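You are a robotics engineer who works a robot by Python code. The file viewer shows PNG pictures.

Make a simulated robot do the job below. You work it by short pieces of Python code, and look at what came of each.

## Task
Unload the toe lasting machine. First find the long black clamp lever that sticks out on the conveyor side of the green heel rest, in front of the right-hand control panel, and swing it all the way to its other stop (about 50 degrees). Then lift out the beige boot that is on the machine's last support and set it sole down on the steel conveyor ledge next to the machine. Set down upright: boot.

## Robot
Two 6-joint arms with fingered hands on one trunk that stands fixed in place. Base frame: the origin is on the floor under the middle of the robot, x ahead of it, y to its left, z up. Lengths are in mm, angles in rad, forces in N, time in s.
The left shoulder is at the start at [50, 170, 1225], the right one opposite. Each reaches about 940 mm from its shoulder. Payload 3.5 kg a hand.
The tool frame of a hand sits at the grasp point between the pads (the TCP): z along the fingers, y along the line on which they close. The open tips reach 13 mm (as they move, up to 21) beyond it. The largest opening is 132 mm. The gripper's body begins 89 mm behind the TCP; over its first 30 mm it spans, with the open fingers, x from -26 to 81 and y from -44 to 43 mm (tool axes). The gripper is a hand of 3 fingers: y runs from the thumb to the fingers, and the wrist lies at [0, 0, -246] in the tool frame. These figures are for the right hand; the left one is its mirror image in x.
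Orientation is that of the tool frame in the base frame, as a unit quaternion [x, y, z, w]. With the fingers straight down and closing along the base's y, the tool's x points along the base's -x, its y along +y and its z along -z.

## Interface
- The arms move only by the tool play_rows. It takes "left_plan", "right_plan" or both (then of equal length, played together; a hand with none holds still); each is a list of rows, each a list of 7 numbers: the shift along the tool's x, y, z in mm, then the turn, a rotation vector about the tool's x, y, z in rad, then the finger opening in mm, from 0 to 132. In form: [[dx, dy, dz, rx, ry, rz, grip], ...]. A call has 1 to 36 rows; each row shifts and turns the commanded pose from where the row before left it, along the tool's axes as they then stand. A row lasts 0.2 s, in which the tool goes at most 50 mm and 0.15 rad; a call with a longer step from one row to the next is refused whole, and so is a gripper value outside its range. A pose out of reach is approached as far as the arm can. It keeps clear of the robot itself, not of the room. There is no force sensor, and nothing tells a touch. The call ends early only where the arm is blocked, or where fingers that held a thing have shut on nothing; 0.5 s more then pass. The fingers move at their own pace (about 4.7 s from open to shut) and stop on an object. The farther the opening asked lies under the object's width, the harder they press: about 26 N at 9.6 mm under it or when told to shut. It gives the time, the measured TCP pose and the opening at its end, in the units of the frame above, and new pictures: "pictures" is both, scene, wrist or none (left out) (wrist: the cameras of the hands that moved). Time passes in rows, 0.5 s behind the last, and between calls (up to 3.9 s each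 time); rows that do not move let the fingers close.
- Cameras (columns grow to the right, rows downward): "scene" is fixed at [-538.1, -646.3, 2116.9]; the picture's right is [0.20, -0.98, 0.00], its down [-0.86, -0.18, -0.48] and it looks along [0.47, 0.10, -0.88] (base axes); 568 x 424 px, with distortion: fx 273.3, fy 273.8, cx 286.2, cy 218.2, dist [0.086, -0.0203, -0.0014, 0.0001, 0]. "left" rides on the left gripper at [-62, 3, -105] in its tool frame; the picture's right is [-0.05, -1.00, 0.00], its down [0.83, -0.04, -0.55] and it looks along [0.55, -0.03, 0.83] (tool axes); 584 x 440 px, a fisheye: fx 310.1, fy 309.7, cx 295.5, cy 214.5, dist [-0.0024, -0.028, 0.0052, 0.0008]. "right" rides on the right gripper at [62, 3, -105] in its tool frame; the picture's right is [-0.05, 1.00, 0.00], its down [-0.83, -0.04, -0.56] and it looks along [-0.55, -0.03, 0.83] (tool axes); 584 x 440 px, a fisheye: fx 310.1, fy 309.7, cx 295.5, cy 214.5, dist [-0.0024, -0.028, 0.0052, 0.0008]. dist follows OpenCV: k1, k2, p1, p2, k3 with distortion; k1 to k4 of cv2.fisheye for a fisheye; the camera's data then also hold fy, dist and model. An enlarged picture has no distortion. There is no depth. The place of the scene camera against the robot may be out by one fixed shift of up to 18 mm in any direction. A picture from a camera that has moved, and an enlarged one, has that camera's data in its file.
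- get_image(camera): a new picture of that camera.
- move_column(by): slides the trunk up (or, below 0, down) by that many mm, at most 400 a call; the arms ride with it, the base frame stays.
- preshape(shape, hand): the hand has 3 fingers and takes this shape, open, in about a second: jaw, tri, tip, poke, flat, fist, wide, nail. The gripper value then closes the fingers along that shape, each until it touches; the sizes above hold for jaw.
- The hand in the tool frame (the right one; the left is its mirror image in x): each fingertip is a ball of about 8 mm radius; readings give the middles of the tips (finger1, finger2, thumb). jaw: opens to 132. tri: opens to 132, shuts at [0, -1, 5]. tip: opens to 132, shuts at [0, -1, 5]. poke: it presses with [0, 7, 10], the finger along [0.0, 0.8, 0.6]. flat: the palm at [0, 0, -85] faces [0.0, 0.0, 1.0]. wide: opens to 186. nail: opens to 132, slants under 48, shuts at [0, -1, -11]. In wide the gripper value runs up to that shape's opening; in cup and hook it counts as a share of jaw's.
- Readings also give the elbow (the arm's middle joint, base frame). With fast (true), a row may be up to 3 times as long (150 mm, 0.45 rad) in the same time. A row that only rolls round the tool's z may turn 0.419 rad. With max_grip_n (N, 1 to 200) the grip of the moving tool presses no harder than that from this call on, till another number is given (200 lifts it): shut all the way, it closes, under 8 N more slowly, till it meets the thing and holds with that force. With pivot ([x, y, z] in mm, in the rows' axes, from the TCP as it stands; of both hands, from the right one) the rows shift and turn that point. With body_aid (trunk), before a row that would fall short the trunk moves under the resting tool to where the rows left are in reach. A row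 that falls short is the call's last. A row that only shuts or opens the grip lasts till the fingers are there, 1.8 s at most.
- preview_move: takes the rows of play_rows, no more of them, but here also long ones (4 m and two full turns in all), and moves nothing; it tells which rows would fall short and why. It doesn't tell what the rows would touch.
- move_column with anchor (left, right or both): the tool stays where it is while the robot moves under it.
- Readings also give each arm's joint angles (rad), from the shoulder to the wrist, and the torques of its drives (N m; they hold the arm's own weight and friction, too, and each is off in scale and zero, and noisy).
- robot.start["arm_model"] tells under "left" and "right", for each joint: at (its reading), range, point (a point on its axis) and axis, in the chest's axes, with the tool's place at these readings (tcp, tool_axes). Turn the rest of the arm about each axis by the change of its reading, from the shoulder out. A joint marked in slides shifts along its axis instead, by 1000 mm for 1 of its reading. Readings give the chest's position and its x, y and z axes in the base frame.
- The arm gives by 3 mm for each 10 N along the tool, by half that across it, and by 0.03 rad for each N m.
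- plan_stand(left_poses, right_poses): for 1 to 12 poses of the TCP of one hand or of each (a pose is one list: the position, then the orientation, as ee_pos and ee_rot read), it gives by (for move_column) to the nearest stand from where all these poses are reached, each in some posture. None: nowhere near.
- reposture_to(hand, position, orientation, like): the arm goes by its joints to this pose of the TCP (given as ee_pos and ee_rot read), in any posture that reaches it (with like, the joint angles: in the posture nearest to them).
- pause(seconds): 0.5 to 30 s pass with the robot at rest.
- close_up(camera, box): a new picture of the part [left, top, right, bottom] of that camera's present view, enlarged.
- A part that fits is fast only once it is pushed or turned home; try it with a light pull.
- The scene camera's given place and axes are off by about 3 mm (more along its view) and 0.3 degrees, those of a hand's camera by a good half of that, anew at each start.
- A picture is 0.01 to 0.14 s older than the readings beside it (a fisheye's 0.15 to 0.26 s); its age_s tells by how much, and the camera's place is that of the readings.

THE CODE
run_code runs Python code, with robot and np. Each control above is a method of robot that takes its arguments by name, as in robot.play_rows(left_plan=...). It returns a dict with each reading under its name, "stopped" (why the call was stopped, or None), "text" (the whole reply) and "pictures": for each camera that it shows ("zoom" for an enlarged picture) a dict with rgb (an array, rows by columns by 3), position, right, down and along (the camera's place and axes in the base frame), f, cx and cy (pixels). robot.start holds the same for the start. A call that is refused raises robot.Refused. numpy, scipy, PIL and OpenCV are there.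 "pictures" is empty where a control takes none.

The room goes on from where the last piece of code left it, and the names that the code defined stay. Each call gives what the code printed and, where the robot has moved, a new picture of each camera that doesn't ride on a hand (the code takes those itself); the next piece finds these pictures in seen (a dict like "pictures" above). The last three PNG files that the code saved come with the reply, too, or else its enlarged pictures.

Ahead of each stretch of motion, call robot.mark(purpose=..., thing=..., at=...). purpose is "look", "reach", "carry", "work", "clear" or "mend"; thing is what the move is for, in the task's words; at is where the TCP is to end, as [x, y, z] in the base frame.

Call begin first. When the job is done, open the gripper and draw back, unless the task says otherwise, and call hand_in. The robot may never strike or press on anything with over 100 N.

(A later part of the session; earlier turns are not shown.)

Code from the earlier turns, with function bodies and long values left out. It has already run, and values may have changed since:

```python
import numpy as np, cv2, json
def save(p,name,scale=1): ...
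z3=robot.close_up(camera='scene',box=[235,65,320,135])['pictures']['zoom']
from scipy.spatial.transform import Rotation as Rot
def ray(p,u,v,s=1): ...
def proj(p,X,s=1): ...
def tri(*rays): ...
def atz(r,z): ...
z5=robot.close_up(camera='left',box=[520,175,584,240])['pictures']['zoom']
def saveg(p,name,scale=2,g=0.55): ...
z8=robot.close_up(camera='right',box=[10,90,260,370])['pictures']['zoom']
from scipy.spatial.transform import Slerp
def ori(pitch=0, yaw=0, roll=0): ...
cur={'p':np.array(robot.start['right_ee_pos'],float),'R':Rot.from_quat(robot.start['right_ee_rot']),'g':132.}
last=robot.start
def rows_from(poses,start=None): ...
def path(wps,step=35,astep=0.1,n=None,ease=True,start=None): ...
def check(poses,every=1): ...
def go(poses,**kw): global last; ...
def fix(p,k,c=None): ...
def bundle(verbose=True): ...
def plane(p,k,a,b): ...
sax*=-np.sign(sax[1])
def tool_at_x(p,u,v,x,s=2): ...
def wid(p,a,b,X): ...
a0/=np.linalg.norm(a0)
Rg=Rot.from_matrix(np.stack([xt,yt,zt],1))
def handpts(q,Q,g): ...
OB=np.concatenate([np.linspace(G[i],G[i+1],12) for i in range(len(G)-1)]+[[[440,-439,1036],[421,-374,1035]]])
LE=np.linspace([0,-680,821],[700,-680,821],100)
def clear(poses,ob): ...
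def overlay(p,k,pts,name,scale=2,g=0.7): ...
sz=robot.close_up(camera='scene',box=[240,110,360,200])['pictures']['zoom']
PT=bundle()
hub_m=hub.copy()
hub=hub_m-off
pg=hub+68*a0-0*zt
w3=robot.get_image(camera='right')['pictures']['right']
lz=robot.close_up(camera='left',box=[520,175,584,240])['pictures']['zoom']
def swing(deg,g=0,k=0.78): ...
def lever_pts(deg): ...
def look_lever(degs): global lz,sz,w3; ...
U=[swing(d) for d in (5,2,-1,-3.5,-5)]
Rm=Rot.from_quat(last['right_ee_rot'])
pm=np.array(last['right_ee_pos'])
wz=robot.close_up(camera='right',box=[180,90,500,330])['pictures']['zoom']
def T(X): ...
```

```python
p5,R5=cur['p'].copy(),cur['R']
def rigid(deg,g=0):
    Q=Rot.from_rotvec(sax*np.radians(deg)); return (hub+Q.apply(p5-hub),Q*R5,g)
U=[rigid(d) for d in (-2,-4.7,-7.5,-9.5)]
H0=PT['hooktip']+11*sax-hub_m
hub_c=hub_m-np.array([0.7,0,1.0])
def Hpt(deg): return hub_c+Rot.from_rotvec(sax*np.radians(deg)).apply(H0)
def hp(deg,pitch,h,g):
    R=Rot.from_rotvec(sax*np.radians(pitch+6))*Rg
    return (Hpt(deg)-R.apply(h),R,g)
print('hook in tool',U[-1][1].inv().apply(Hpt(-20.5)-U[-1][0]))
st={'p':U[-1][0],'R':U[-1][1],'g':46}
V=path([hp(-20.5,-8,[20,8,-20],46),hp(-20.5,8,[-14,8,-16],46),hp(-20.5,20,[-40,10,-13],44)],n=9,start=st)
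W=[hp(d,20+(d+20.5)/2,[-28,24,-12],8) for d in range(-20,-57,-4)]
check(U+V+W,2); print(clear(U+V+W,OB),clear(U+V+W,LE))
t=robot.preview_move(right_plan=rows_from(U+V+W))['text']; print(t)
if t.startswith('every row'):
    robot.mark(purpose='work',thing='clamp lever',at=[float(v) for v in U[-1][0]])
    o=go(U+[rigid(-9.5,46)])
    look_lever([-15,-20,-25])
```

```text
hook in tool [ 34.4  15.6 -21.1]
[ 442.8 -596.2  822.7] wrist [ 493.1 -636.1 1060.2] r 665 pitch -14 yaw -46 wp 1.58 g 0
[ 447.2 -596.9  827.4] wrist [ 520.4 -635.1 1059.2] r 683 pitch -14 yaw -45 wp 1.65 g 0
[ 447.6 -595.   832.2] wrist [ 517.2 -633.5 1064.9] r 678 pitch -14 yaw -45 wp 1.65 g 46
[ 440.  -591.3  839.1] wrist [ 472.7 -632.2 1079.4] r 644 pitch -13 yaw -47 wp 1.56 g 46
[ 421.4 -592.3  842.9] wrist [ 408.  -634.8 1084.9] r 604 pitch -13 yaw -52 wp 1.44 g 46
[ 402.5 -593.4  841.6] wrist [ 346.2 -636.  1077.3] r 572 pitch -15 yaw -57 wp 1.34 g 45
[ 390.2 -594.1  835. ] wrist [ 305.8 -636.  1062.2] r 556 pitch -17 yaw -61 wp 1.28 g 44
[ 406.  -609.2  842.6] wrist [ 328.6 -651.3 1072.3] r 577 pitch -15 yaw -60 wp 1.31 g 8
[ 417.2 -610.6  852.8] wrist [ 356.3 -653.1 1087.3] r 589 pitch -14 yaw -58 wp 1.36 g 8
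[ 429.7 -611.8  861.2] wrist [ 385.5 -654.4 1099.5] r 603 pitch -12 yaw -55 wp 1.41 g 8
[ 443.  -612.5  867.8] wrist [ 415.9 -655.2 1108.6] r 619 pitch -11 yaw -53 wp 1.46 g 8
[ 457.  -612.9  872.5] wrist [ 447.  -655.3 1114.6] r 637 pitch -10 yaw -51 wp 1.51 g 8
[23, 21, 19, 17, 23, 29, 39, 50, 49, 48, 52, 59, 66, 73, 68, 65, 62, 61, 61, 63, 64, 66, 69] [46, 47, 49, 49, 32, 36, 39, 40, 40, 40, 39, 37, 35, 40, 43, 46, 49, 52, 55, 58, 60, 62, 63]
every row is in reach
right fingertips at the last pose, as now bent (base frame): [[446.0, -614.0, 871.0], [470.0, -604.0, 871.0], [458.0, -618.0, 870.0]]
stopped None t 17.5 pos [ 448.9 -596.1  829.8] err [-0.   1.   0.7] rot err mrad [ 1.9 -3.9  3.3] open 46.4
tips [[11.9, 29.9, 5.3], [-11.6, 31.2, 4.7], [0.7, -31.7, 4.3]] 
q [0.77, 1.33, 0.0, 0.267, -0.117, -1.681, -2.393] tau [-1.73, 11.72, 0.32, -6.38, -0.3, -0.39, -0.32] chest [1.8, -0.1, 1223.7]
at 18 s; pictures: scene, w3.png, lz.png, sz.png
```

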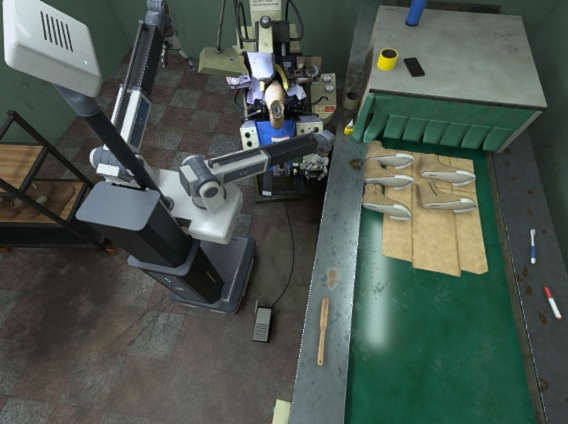

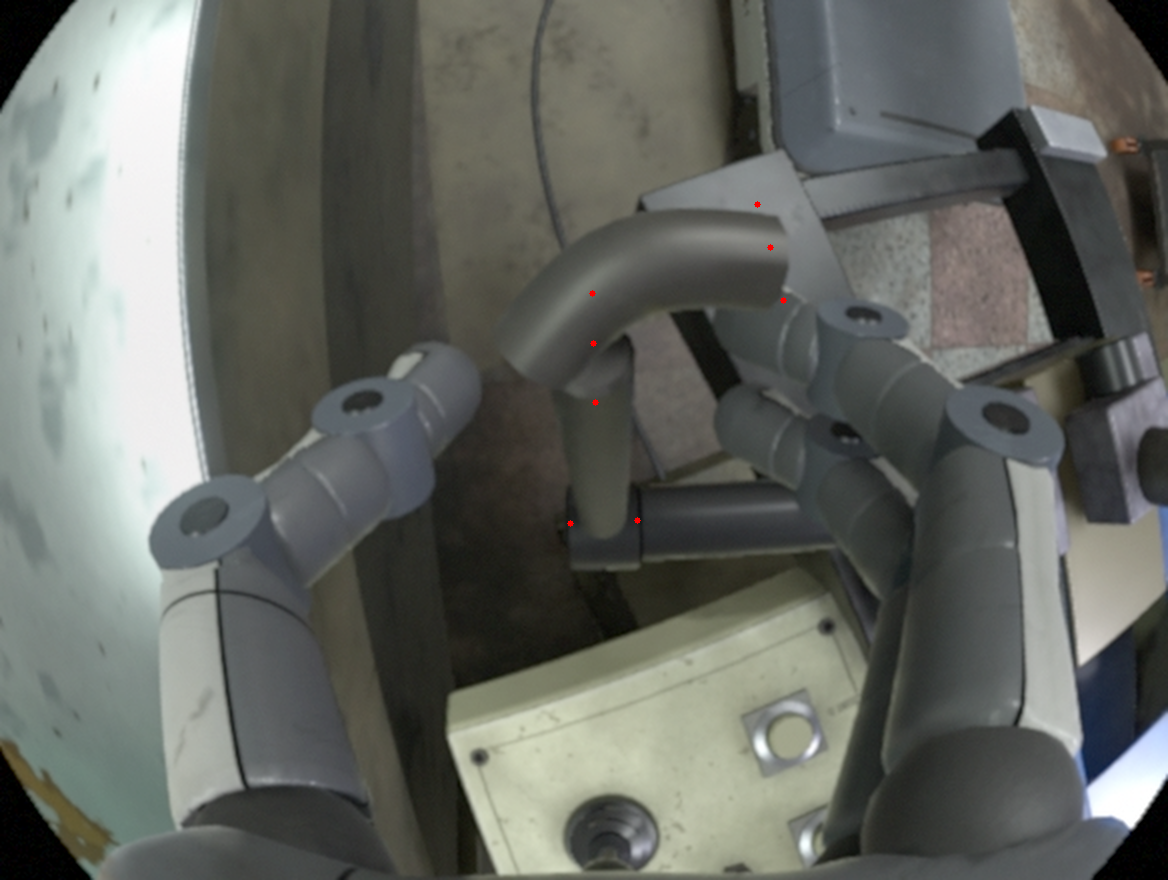

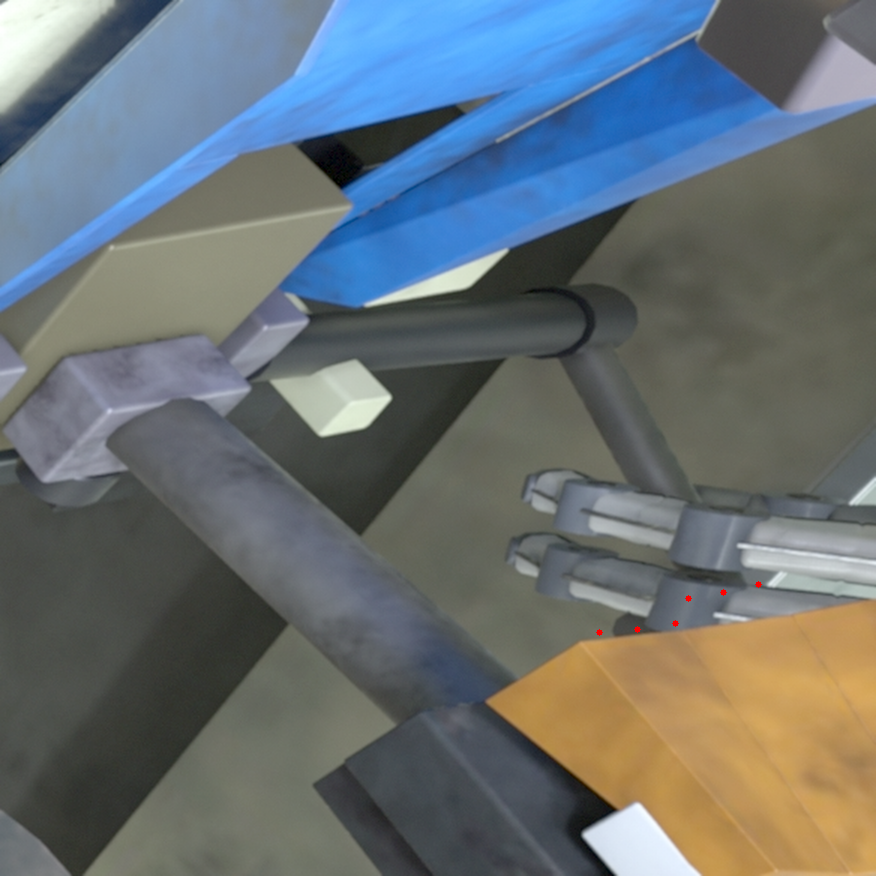

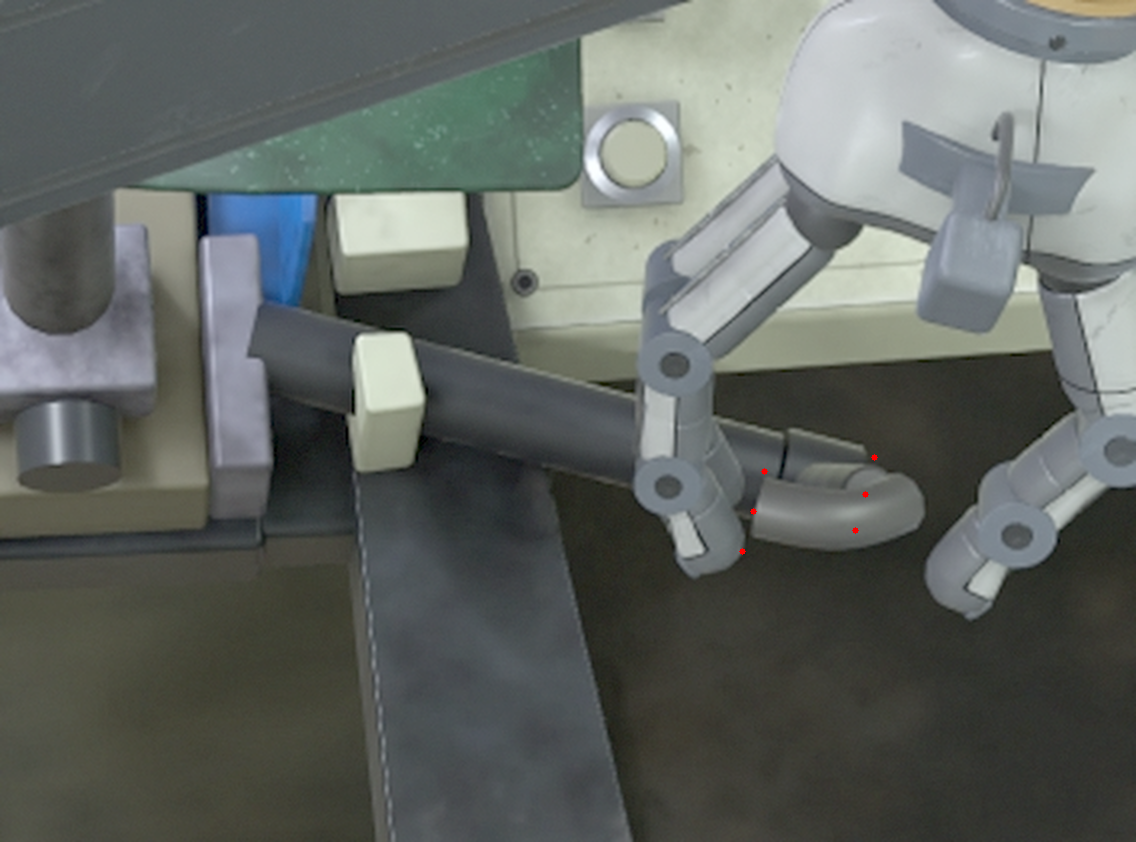

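```python
V=path([hp(-20.5,-8,[20,7,-20],46),hp(-20.5,8,[-14,7,-17],46),hp(-20.5,18,[-37,9,-14],44)],n=8)
V+=[hp(-20.5,20,[-40,12,-13],37),hp(-20.5,20,[-40,15,-12],31),hp(-20.5,20,[-39,18,-12],25),hp(-20.5,20,[-38,20,-11],19),hp(-20.5,20,[-37,22,-11],13),hp(-20.5,20,[-35,23,-10],8),hp(-20.5,20,[-33,23,-10],8),hp(-20.5,20,[-30,23,-10],8)]
def push(d): return hp(d,20+(d+20.5)/2,[-28,23,-10],8)
V+=[push(d) for d in (-22,-25,-28,-31.5,-35)]
robot.mark(purpose='work',thing='clamp lever',at=[float(v) for v in push(-52)[0]])
o=go(V)
look_lever([-30,-35,-40])
sz=robot.close_up(camera='scene',box=[290,145,335,180])['pictures']['zoom']; overlay(sz,'s',sum([lever_pts(d) for d in (-30,-35,-40)],[]),'sz.png',2,0.55)
```

```text
stopped None t 22.2 pos [ 419.1 -610.7  859.8] err [-2.2 -0.2  1.5] rot err mrad [-4.2 -2.9  1. ] open 9.4
tips [[12.2, 11.6, 5.0], [-12.7, 12.9, 4.8], [0.1, -12.8, 3.9]] 
q [0.993, 1.353, 0.0, 0.169, 0.29, -1.381, -2.635] tau [-4.38, 12.12, 0.33, -0.99, 1.16, 1.07, -0.16] chest [0.8, 0.2, 1224.4]
at 22 s; pictures: scene, w3.png, lz.png, sz.png
```

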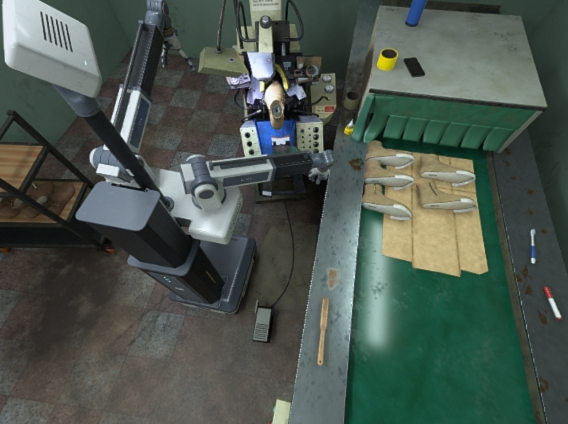

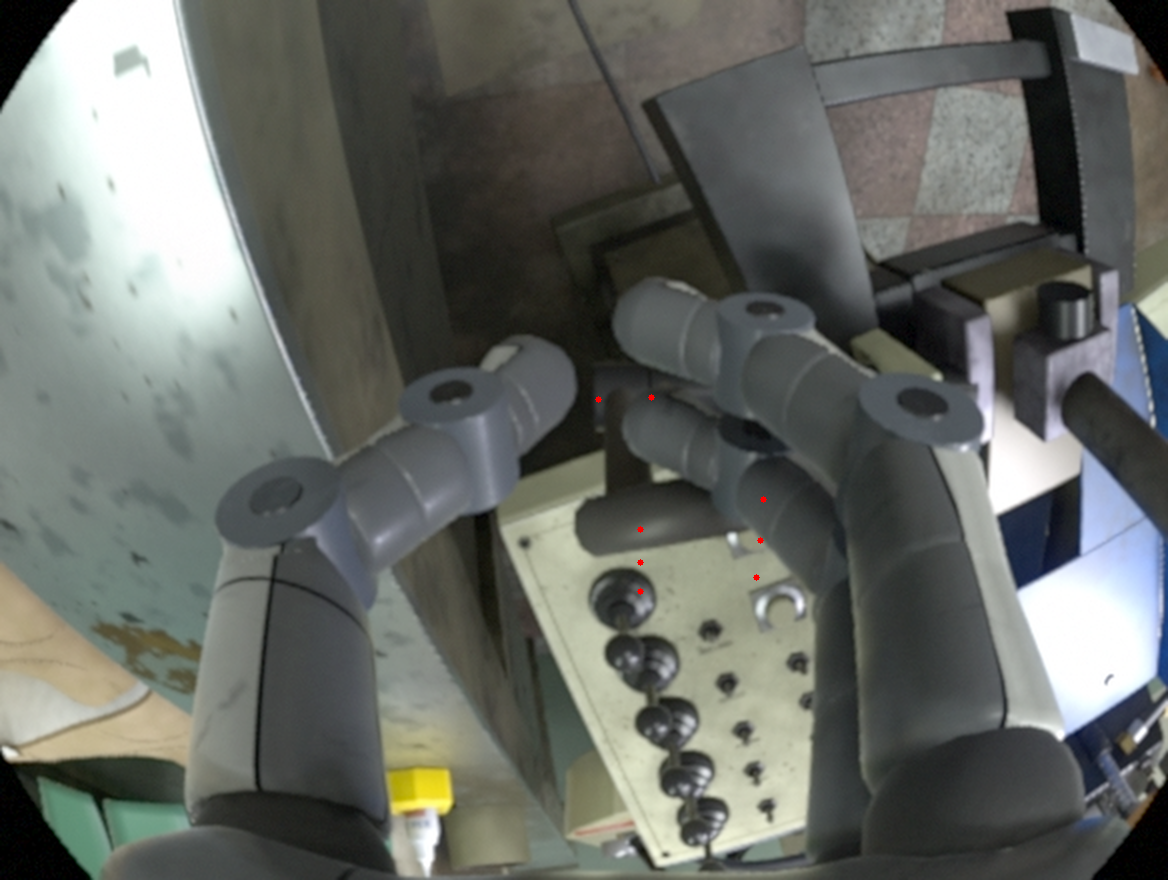

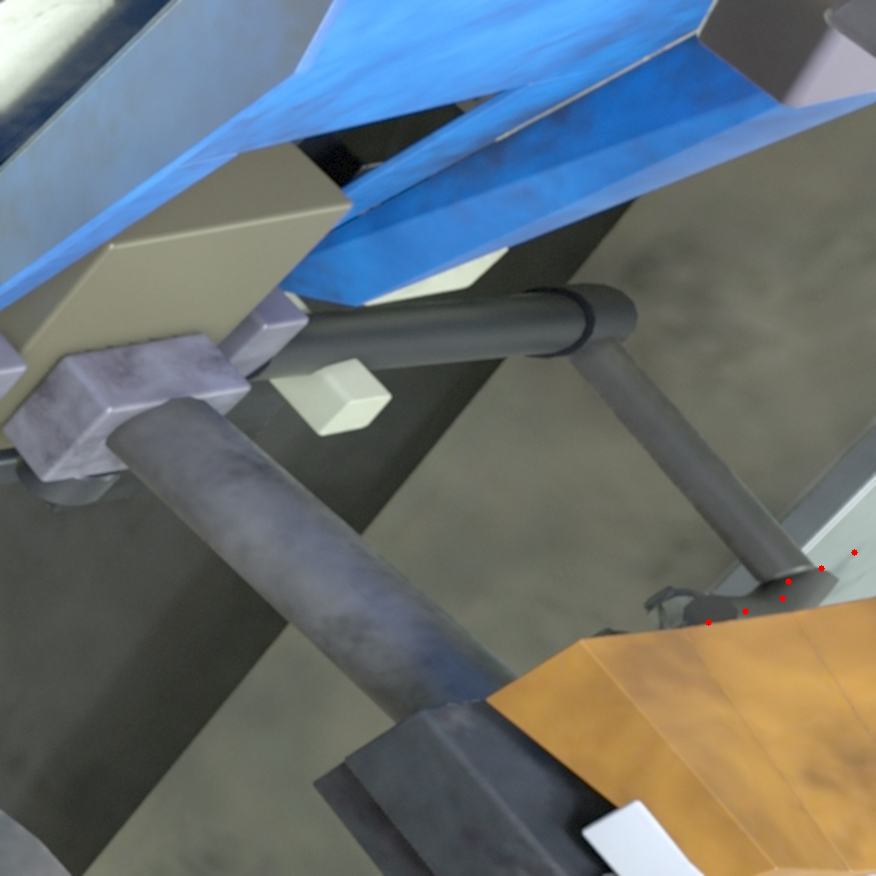

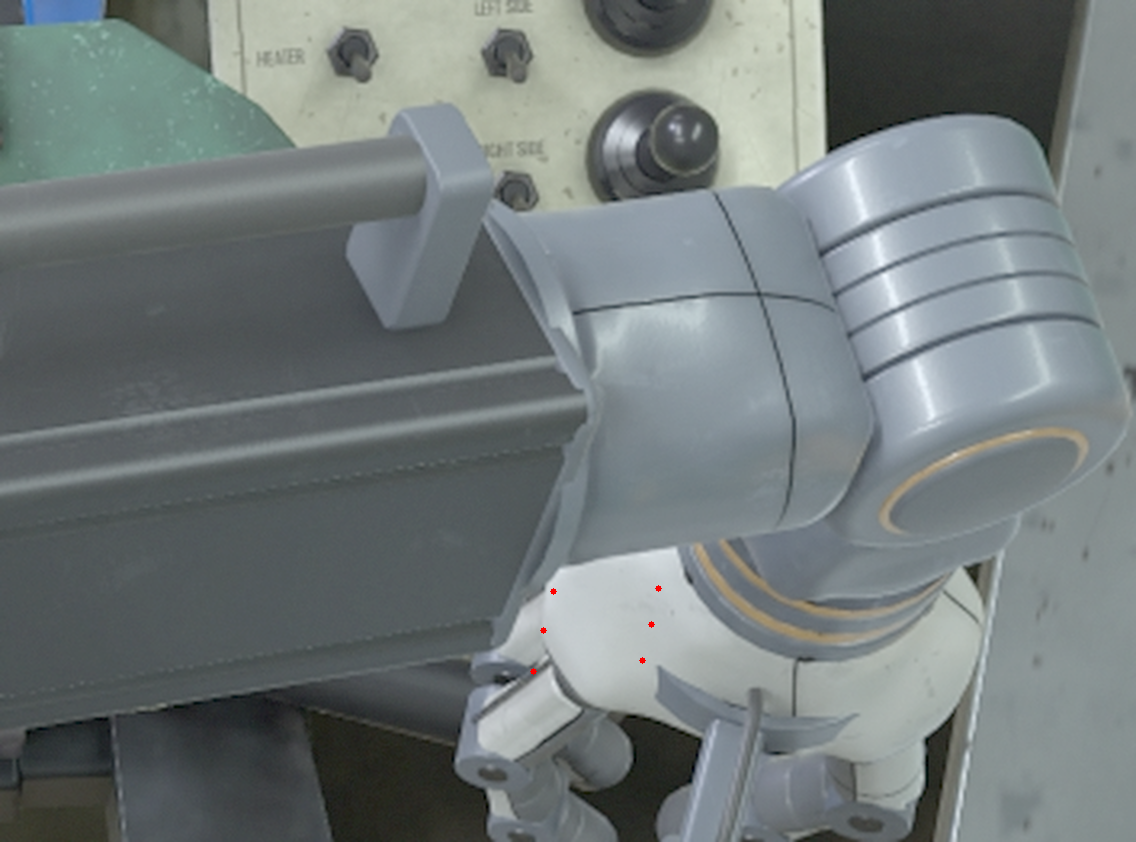

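```python
from scipy.optimize import brentq
def lever_angle(p,k,a,b,s):
    o,d1=ray(fix(p,k),*a,s); _,d2=ray(fix(p,k),*b,s); n=np.cross(d1,d2)
    return brentq(lambda d:n@Rot.from_rotvec(sax*np.radians(d)).apply(a0),-85,30)
print('start',lever_angle(z5,'l',(759,480),(767,800),2),'now',lever_angle(lz,'l',(601,358),(785,572),1.5))
Rm=Rot.from_quat(last['right_ee_rot']); pm=np.array(last['right_ee_pos']); print('hook in tool',T(Hpt(-31)))
o=go([push(d) for d in (-37.5,-41,-44.5,-47.5,-50,-52)])
def look2(degs):
    global w3,lz
    pts=sum([lever_pts(d) for d in degs],[])
    w3=robot.get_image(camera='right')['pictures']['right']; overlay(w3,'r',[PT['hubin'],PT['hubout']]+pts,'w3.png')
    lz=robot.close_up(camera='left',box=[545,172,584,215])['pictures']['zoom']; overlay(lz,'l',pts,'lz.png',1.5,0.6)
look2([-45,-50,-55]); lzA=lz; w3A=w3
```

```text
start 0.5691809294690215 now -29.715850092295945
hook in tool [-22.6  22.8  -5.8]
stopped None t 23.9 pos [ 449.  -610.9  874.6] err [-0.8  1.2  2.1] rot err mrad [ 6.9 -0.7  7.1] open 8.5
tips [[12.2, 11.6, 5.0], [-12.4, 11.2, 4.7], [0.1, -12.8, 3.9]] 
q [0.908, 1.398, 0.0, 0.204, 0.173, -1.496, -2.529] tau [-5.08, 10.62, 0.36, 1.13, 0.84, 1.13, -0.21] chest [0.6, 0.4, 1224.5]
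at 24 s; pictures: scene, w3.png, lz.png
```

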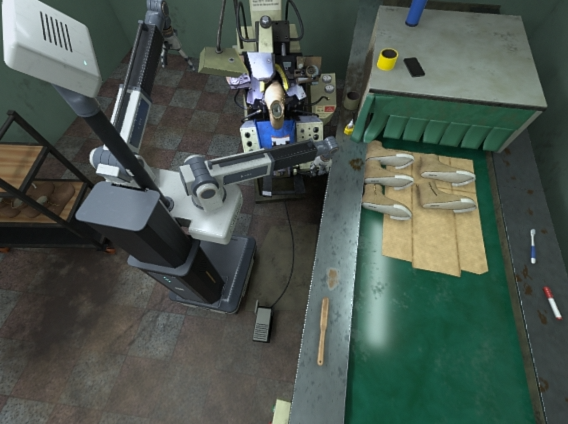

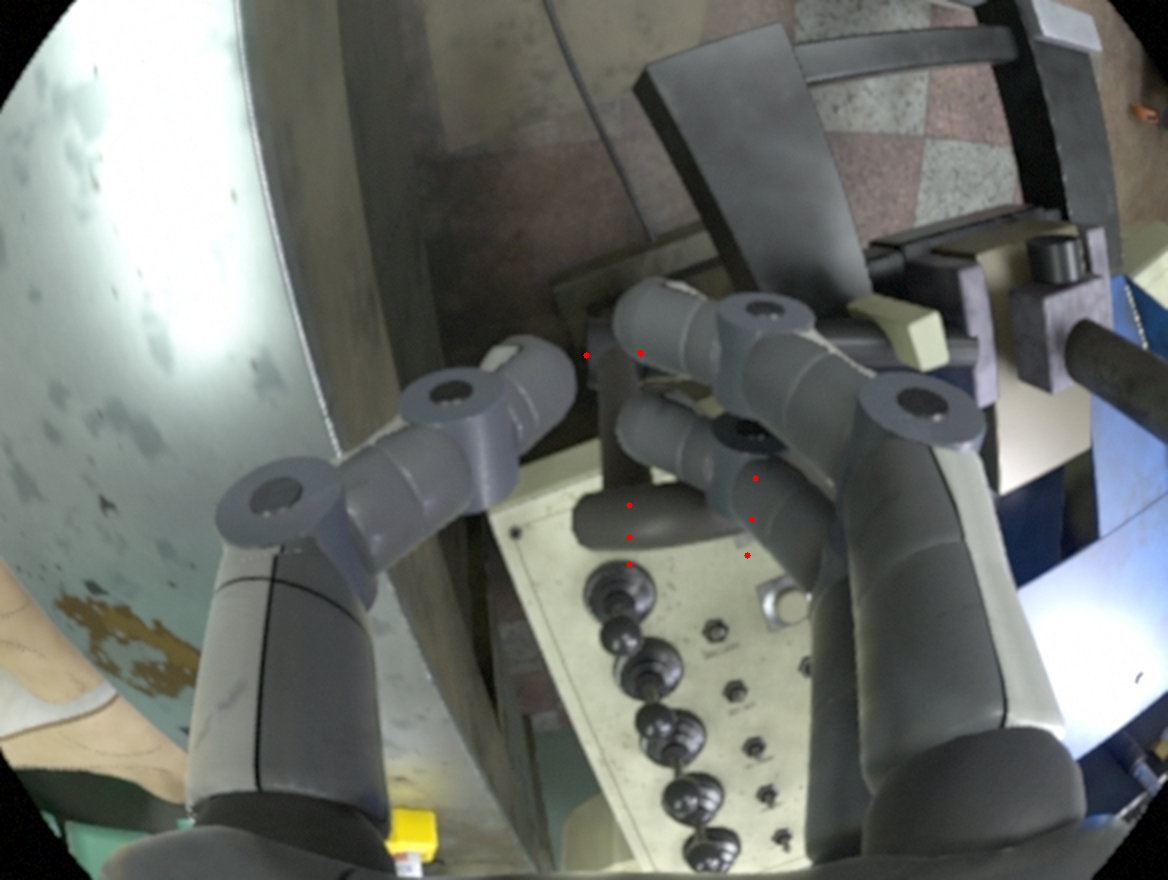

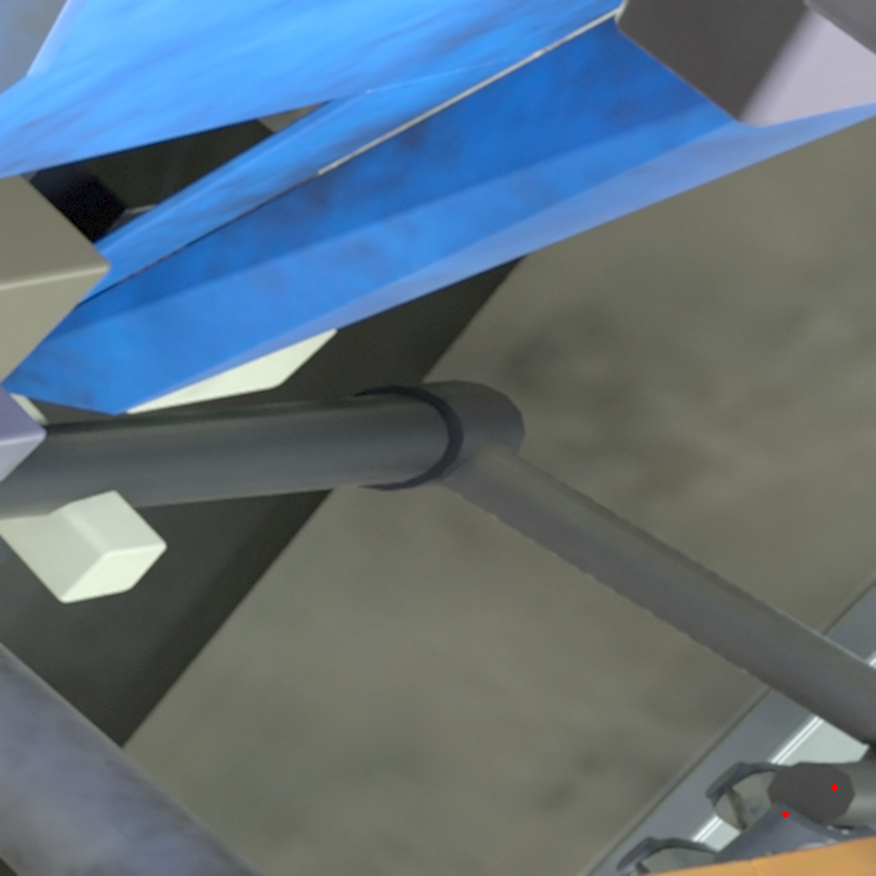

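```python
print('was',lever_angle(lz,'l',(520,457),(870,660),1.5),lever_angle(lz,'l',(450,487),(865,745),1.5))
o=go([push(d) for d in (-53.5,-55,-56.3,-57.5)])
look2([-45,-50,-55])
```

```text
was -47.57597102071748 -46.59144556515337
stopped None t 25.2 pos [ 453.  -612.6  876.9] err [-6.6 -0.3  1.6] rot err mrad [ 3.5 -7.1 14.2] open 8.4
tips [[12.2, 11.6, 5.0], [-11.7, 12.8, 6.1], [0.1, -12.8, 3.9]] 
q [0.887, 1.407, 0.0, 0.215, 0.138, -1.525, -2.512] tau [-10.22, 13.36, 0.36, 9.28, 2.75, 3.11, 0.03] chest [0.5, -0.3, 1223.9]
at 25 s; pictures: scene, w3.png, lz.png
```

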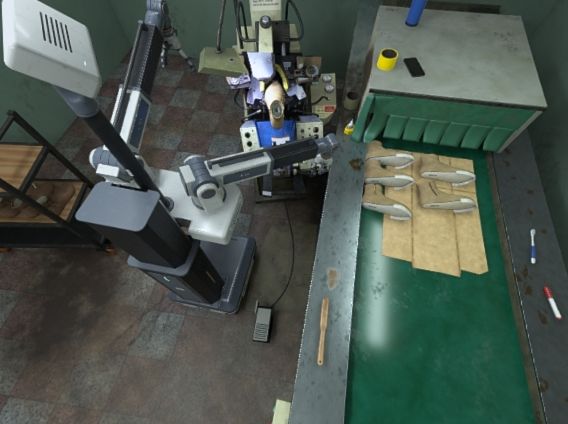

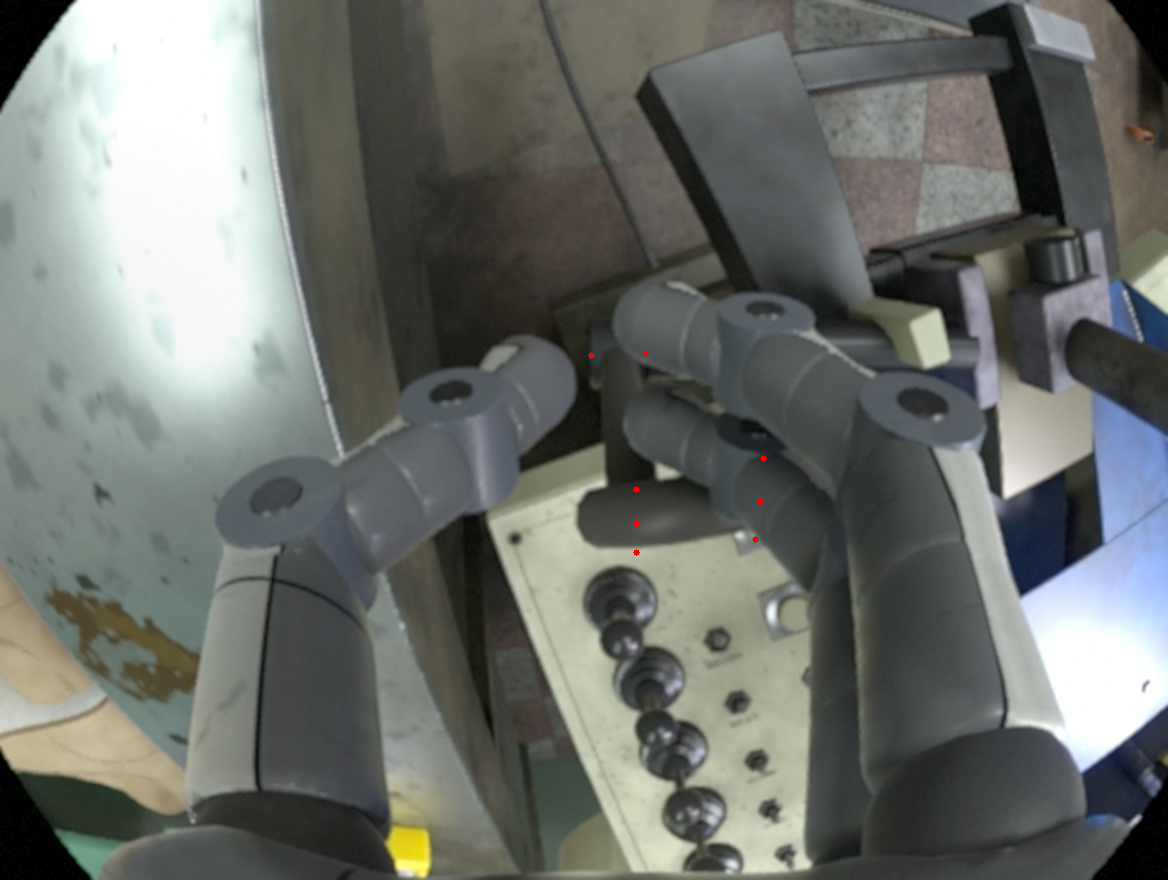

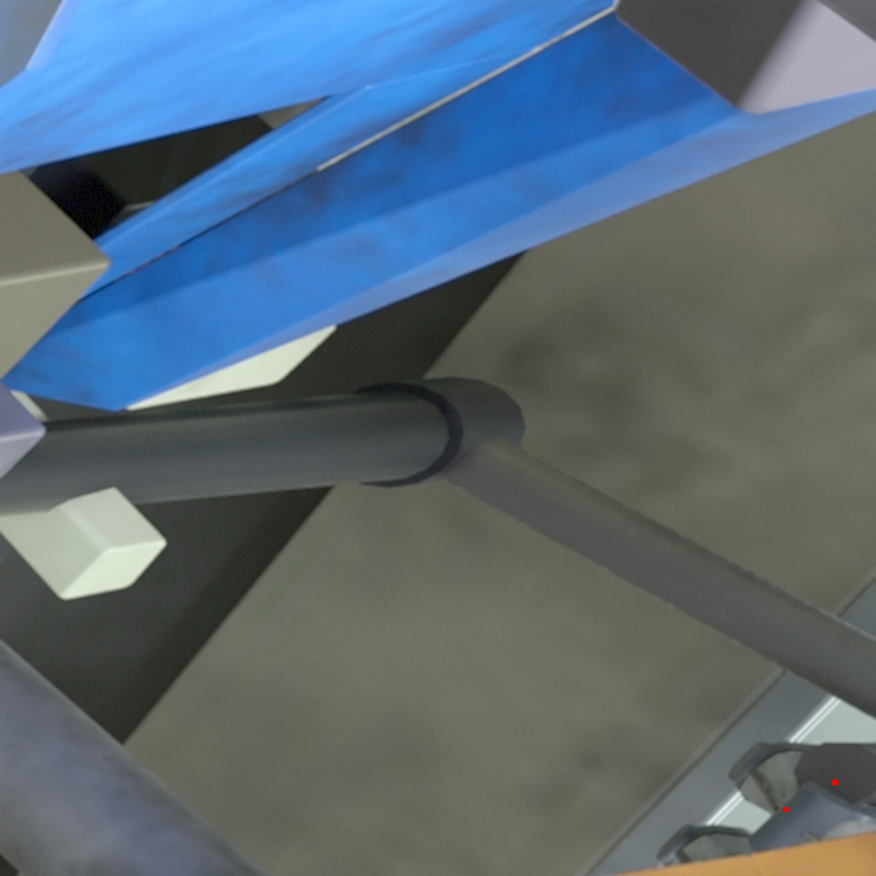

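```python
print('lever now',lever_angle(lz,'l',(520,448),(870,633),1.5),lever_angle(lz,'l',(450,483),(870,716),1.5))
lzB=lz
S3=fix(z3,'s'); R8=fix(z8,'r')
B={}
for n,(a,b) in {'tab':((568,642),(253,126)),'rim back':((566,632),(312,163)),'rim front':((555,417),(485,567)),'hole':((562,544),(548,392)),'toe':((555,193),(955,848)),
 'zip top':((472,520),(535,338)),'zip bottom':((483,588),(845,396)),'pincer L outer':((344,422),(1142,562)),'pincer L inner':((412,419),(1037,550)),'strip end':((418,400),(1036,597)),'pad':((342,192),(1068,828))}.items():
    B[n],e=tri(ray(S3,*a,2),ray(R8,*b,2)); print(n,B[n],e)
d=PT['brkR_back_in']-PT['brkL_back_out']; print('machine yaw',np.degrees(np.arctan2(d[0],-d[1])))
d=PT['brkL_back_out']-PT['brkL_front_out']; print('slide slope',np.degrees(np.arctan2(d[2],np.hypot(*d[:2]))),np.degrees(np.arctan2(d[1],d[0])))
d=B['rim front']-B['rim back']; print('rim slope',np.degrees(np.arctan2(d[2],np.hypot(*d[:2]))),np.degrees(np.arctan2(d[1],d[0])),np.linalg.norm(d))
d=B['hole']-B['tab']; print(np.degrees(np.arctan2(d[1],d[0])))
yawb=np.radians(15); ub=np.array([np.cos(yawb),np.sin(yawb),0]); lb=np.array([-ub[1],ub[0],0])
def onside(p,u,v,off,s=2):
    o,d=ray(p,u,v,s); X=o+d*(((B['hole']-o)@lb+off)/(d@lb)); return np.array([(X-B['hole'])@ub,X[2]])
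for n in B: print(n,np.array([(B[n]-B['hole'])@ub,(B[n]-B['hole'])@lb,B[n][2]]))
print('heel bottom (scene)',onside(S3,570,775,0))
for uv,of in [((860,295),22),((905,393),28),((955,470),30),((1036,597),42),((1062,690),45),((1020,805),25)]: print(uv,onside(R8,*uv,of))
print('back line',[onside(R8,*uv,-3) for uv in [(450,185),(560,217),(660,216),(770,224),(835,265)]])
print('front line',[onside(R8,*uv,3) for uv in [(530,563),(600,546),(655,558)]])
zb=robot.close_up(camera='scene',box=[252,78,298,132])['pictures']['zoom']; saveg(zb,'zb.png',2,1.0)
zc=robot.close_up(camera='scene',box=[415,175,485,220])['pictures']['zoom']; saveg(zc,'zc.png',2,1.0)
ld=robot.close_up(camera='left',box=[540,60,584,240])['pictures']['zoom']; saveg(ld,'ld.png',2,1.0)
```

```text
lever now -49.93351408777946 -49.63618827902032
tab [ 514.1 -375.7 1148.5] [0.3, 0.3]
rim back [ 522.3 -372.7 1145.3] [0.8, 0.8]
rim front [ 604.  -351.8 1181.5] [1.9, 1.9]
hole [ 580.4 -358.3 1138.2] [0.2, 0.2]
toe [ 798.9 -305.8 1136.2] [0.6, 0.6]
zip top [ 557.  -327.5 1163.4] [0.2, 0.2]
zip bottom [ 611.9 -314.7 1080.7] [0.5, 0.5]
pincer L outer [ 707.9 -224.5 1068. ] [6.5, 6.5]
pincer L inner [ 685.5 -261.8 1090.3] [8.9, 8.9]
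strip end [ 703.1 -263.1 1091.7] [4.0, 4.0]
pad [ 720.2 -233.7 1179.7] [0.2, 0.2]
machine yaw 15.507341767393706
slide slope 20.752341944324506 15.030293633475711
rim slope 23.17275713369135 14.323460341244568 91.79037169176594
14.652381528317019
tab [ -68.5    0.4 1148.5]
rim back [ -59.8    1.2 1145.3]
rim front [  24.5    0.2 1181.5]
hole [   0.     0.  1138.2]
toe [ 224.7   -5.8 1136.2]
zip top [ -14.6   35.9 1163.4]
zip bottom [  41.8   33.9 1080.7]
pincer L outer [ 157.8   96.2 1068. ]
pincer L inner [ 126.5   66.  1090.3]
strip end [ 143.2   60.2 1091.7]
pad [ 167.4   84.2 1179.7]
heel bottom (scene) [  -5.  1019.2]
(860, 295) [  21.2 1017.1]
(905, 393) [  60.  1036.9]
(955, 470) [  99.  1038.8]
(1036, 597) [ 164.2 1056.6]
(1062, 690) [ 199.1 1083.9]
(1020, 805) [ 219.5 1125.8]
back line [array([ -51.2, 1115.9]), array([ -37.4, 1093. ]), array([ -29.2, 1057.3]), array([ -13.8, 1005.9]), array([ 11.4, 980.7])]
front line [array([  30. , 1177.4]), array([  37.3, 1161.3]), array([  49.3, 1152. ])]
at 25 s; pictures: zb.png, zc.png, ld.png
```

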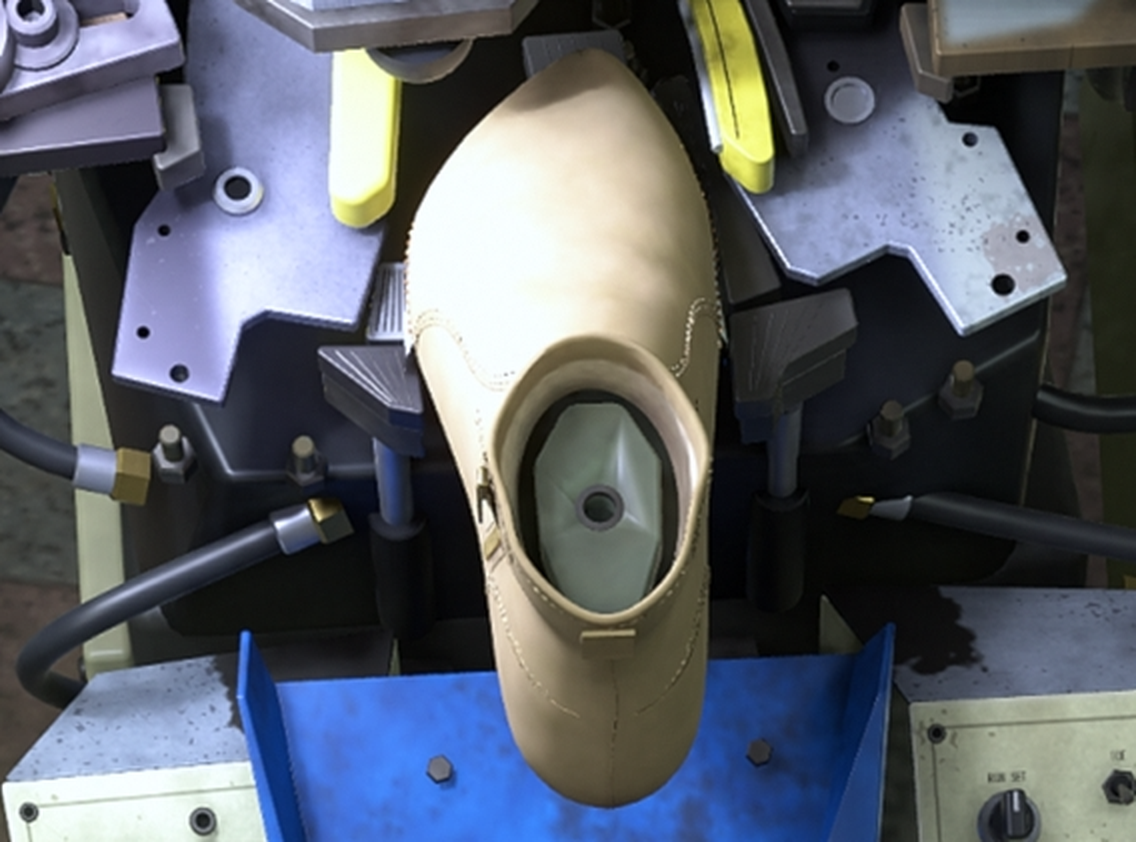

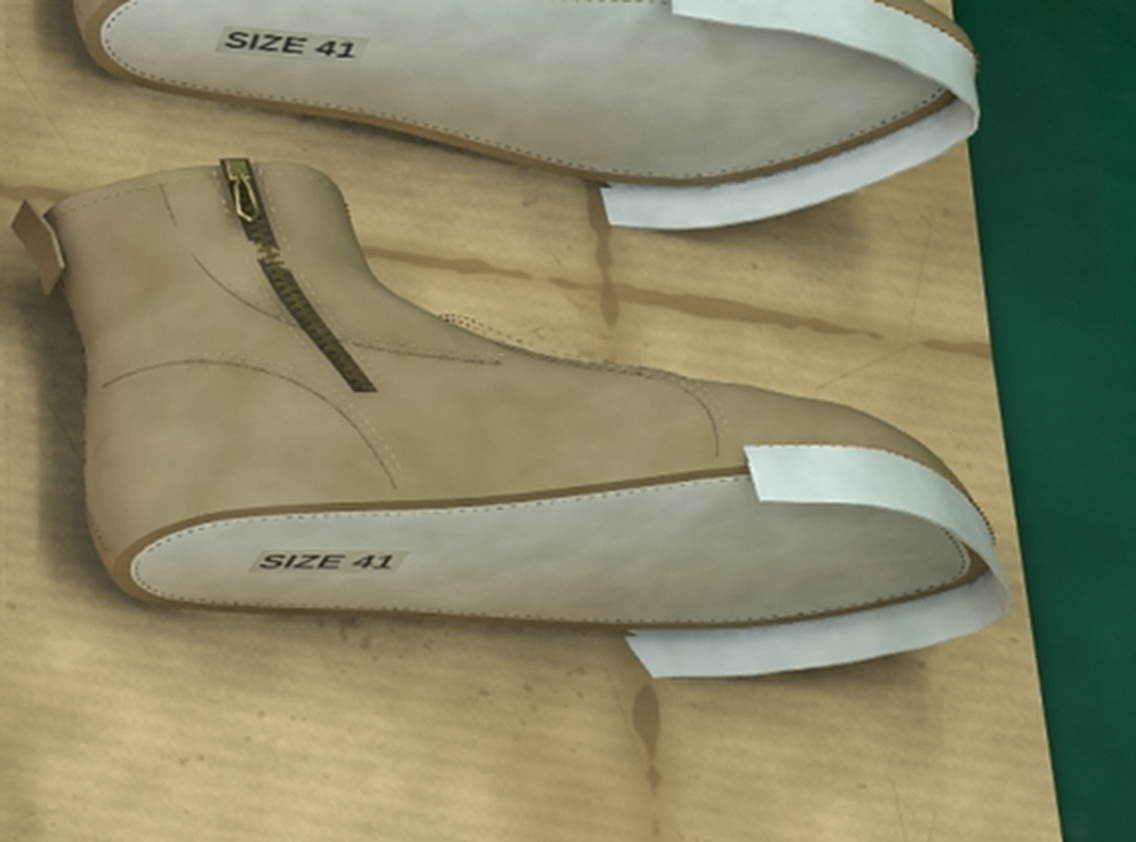

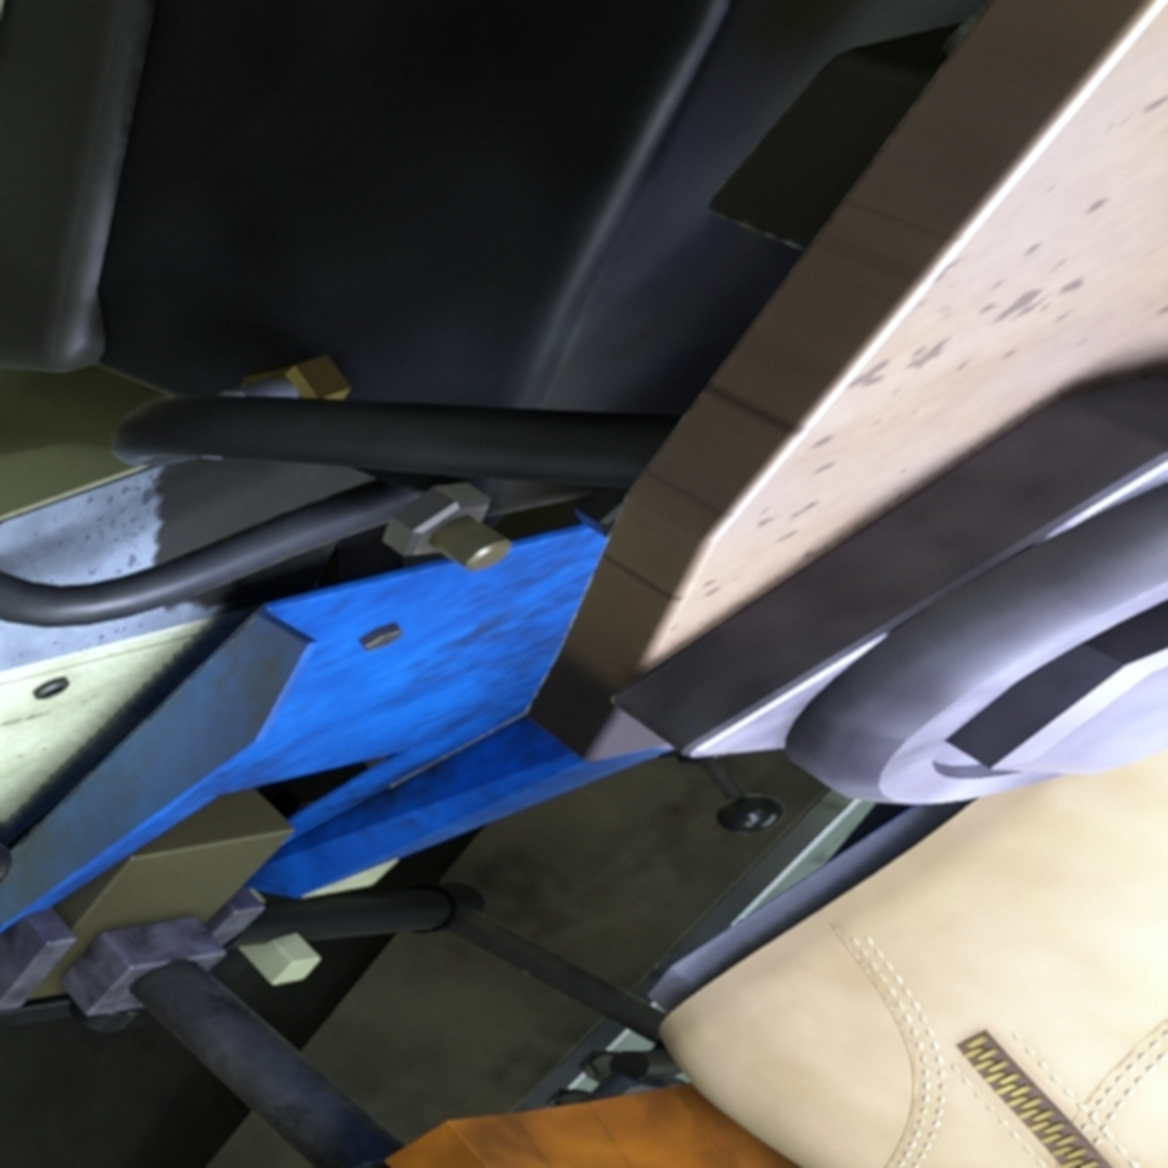

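```python
yawb=np.radians(14.6); ub=np.array([np.cos(yawb),np.sin(yawb),0]); lb=np.array([-ub[1],ub[0],0]); Z=np.array([0,0,1.])
tb=np.radians(23); fb=ub*np.cos(tb)+Z*np.sin(tb); hb=-ub*np.sin(tb)+Z*np.cos(tb)
tg=np.radians(37); yt=ub*np.cos(tg)+Z*np.sin(tg); zt=ub*np.sin(tg)-Z*np.cos(tg)
Rb=Rot.from_matrix(np.stack([np.cross(yt,zt),yt,zt],1))
pb=B['hole']-5*fb+0*hb-4.5*zt
pre=pb-72*zt
sl=Slerp([0,1],Rot.concatenate([cur['R'],Rb]))
P4=path([(cur['p']+[-19,0,3],sl(0.0),16),([436,-618,950],sl(0.08),40),([445,-600,1090],sl(0.35),75),([490,-480,1185],sl(0.75),110),(pre,Rb,132)],step=30,astep=0.1)
P4=[(cur['p']+[-9,0,-1],cur['R'],8),(cur['p']+[-18,0,2],cur['R'],13)]
P4+=path([([436,-618,950],sl(0.08),36),([445,-600,1090],sl(0.35),70),([490,-480,1185],sl(0.75),110),(pre,Rb,132)],step=32,astep=0.1,start={'p':P4[-1][0],'R':P4[-1][1],'g':13})
check(P4,2); print(len(P4),clear(P4,OB))
BO=np.array([B['hole']+30*hb+(-6.4+46*np.cos(t))*fb+36*np.sin(t)*lb for t in np.linspace(0,6.28,30)]+[B['tab']])
print(clear(P4,BO))
rr=np.array(rows_from(P4)); print(np.linalg.norm(rr[:,:3],axis=1).max(),np.linalg.norm(rr[:,3:6],axis=1).max())
t=robot.preview_move(right_plan=rows_from(P4+[(pb,Rb,132)]))['text']; print(t)
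if t.startswith('every row') and min(clear(P4,OB))>15 and min(clear(P4,BO))>15:
    robot.mark(purpose='reach',thing='boot',at=[float(v) for v in pb])
    o=go(P4)
    w4=robot.get_image(camera='right')['pictures']['right']; overlay(w4,'r',[B[n] for n in ('tab','rim back','rim front','hole','toe','zip top','zip bottom')],'w4.png',2,1.2)
    lz=robot.close_up(camera='left',box=[545,172,584,215])['pictures']['zoom']; overlay(lz,'l',lever_pts(-50),'lz.png',1.5,0.6)
    sz=robot.close_up(camera='scene',box=[280,150,325,185])['pictures']['zoom']; overlay(sz,'s',lever_pts(-50),'sz.png',2,0.55)
```

```text
[ 450.6 -612.3  874.3] wrist [ 443.8 -654.7 1116.5] r 634 pitch -10 yaw -51 wp 1.52 g 8
[ 439.9 -614.3  891.8] wrist [ 431.1 -658.1 1133.7] r 626 pitch -8 yaw -52 wp 1.55 g 18
[ 436.5 -617.6  930.8] wrist [ 422.2 -665.2 1171.8] r 622 pitch -5 yaw -53 wp 1.61 g 30
[ 436.6 -616.9  981.9] wrist [ 411.7 -670.6 1220.7] r 618 pitch -0 yaw -54 wp 1.68 g 43
[ 440.1 -610.  1043.4] wrist [ 399.7 -670.2 1278.5] r 613 pitch 5 yaw -55 wp 1.76 g 57
[ 446.  -597.8 1096.3] wrist [ 387.8 -662.2 1326.5] r 606 pitch 10 yaw -55 wp 1.81 g 72
[ 458.6 -565.2 1139.2] wrist [ 379.2 -630.7 1362.7] r 584 pitch 14 yaw -54 wp 1.82 g 86
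[ 476.5 -516.4 1172. ] wrist [ 376.9 -578.7 1388.1] r 549 pitch 17 yaw -51 wp 1.78 g 100
[ 494.1 -469.2 1187.2] wrist [ 377.1 -525.1 1396.3] r 513 pitch 20 yaw -47 wp 1.71 g 113
[ 511.  -424.7 1194.2] wrist [ 380.5 -472.7 1397.2] r 481 pitch 21 yaw -42 wp 1.63 g 122
[ 525.6 -386.1 1197.1] wrist [ 385.7 -426.5 1395.3] r 457 pitch 22 yaw -37 wp 1.55 g 129
22 [66, 62, 60, 54, 45, 41, 43, 44, 50, 65, 84, 105, 116, 115, 116, 117, 115, 108, 103, 100, 99, 97]
[173, 178, 182, 187, 192, 199, 208, 202, 188, 178, 166, 147, 127, 105, 84, 69, 60, 56, 56, 54, 41, 30]
31.49520001811844 0.09961125753585613
every row is in reach
right fingertips at the last pose, as now bent (base frame): [[581.0, -345.0, 1143.0], [589.0, -367.0, 1144.0], [565.0, -361.0, 1130.0]]
stopped None t 30.1 pos [ 530.9 -370.4 1198. ] err [-0.5  0.7  0.6] rot err mrad [ 2.3 -2.4  2.9] open 131.8
tips [[12.1, 73.2, 6.4], [-12.2, 74.2, 5.2], [-0.1, -75.3, 4.1]] 
q [0.614, 1.963, 0.0, 0.026, 0.482, -1.518, -0.789] tau [-1.37, 7.35, 0.34, 13.01, 0.36, 0.61, -0.29] chest [1.4, -0.5, 1224.4]
at 30 s; pictures: scene, w4.png, lz.png, sz.png
```

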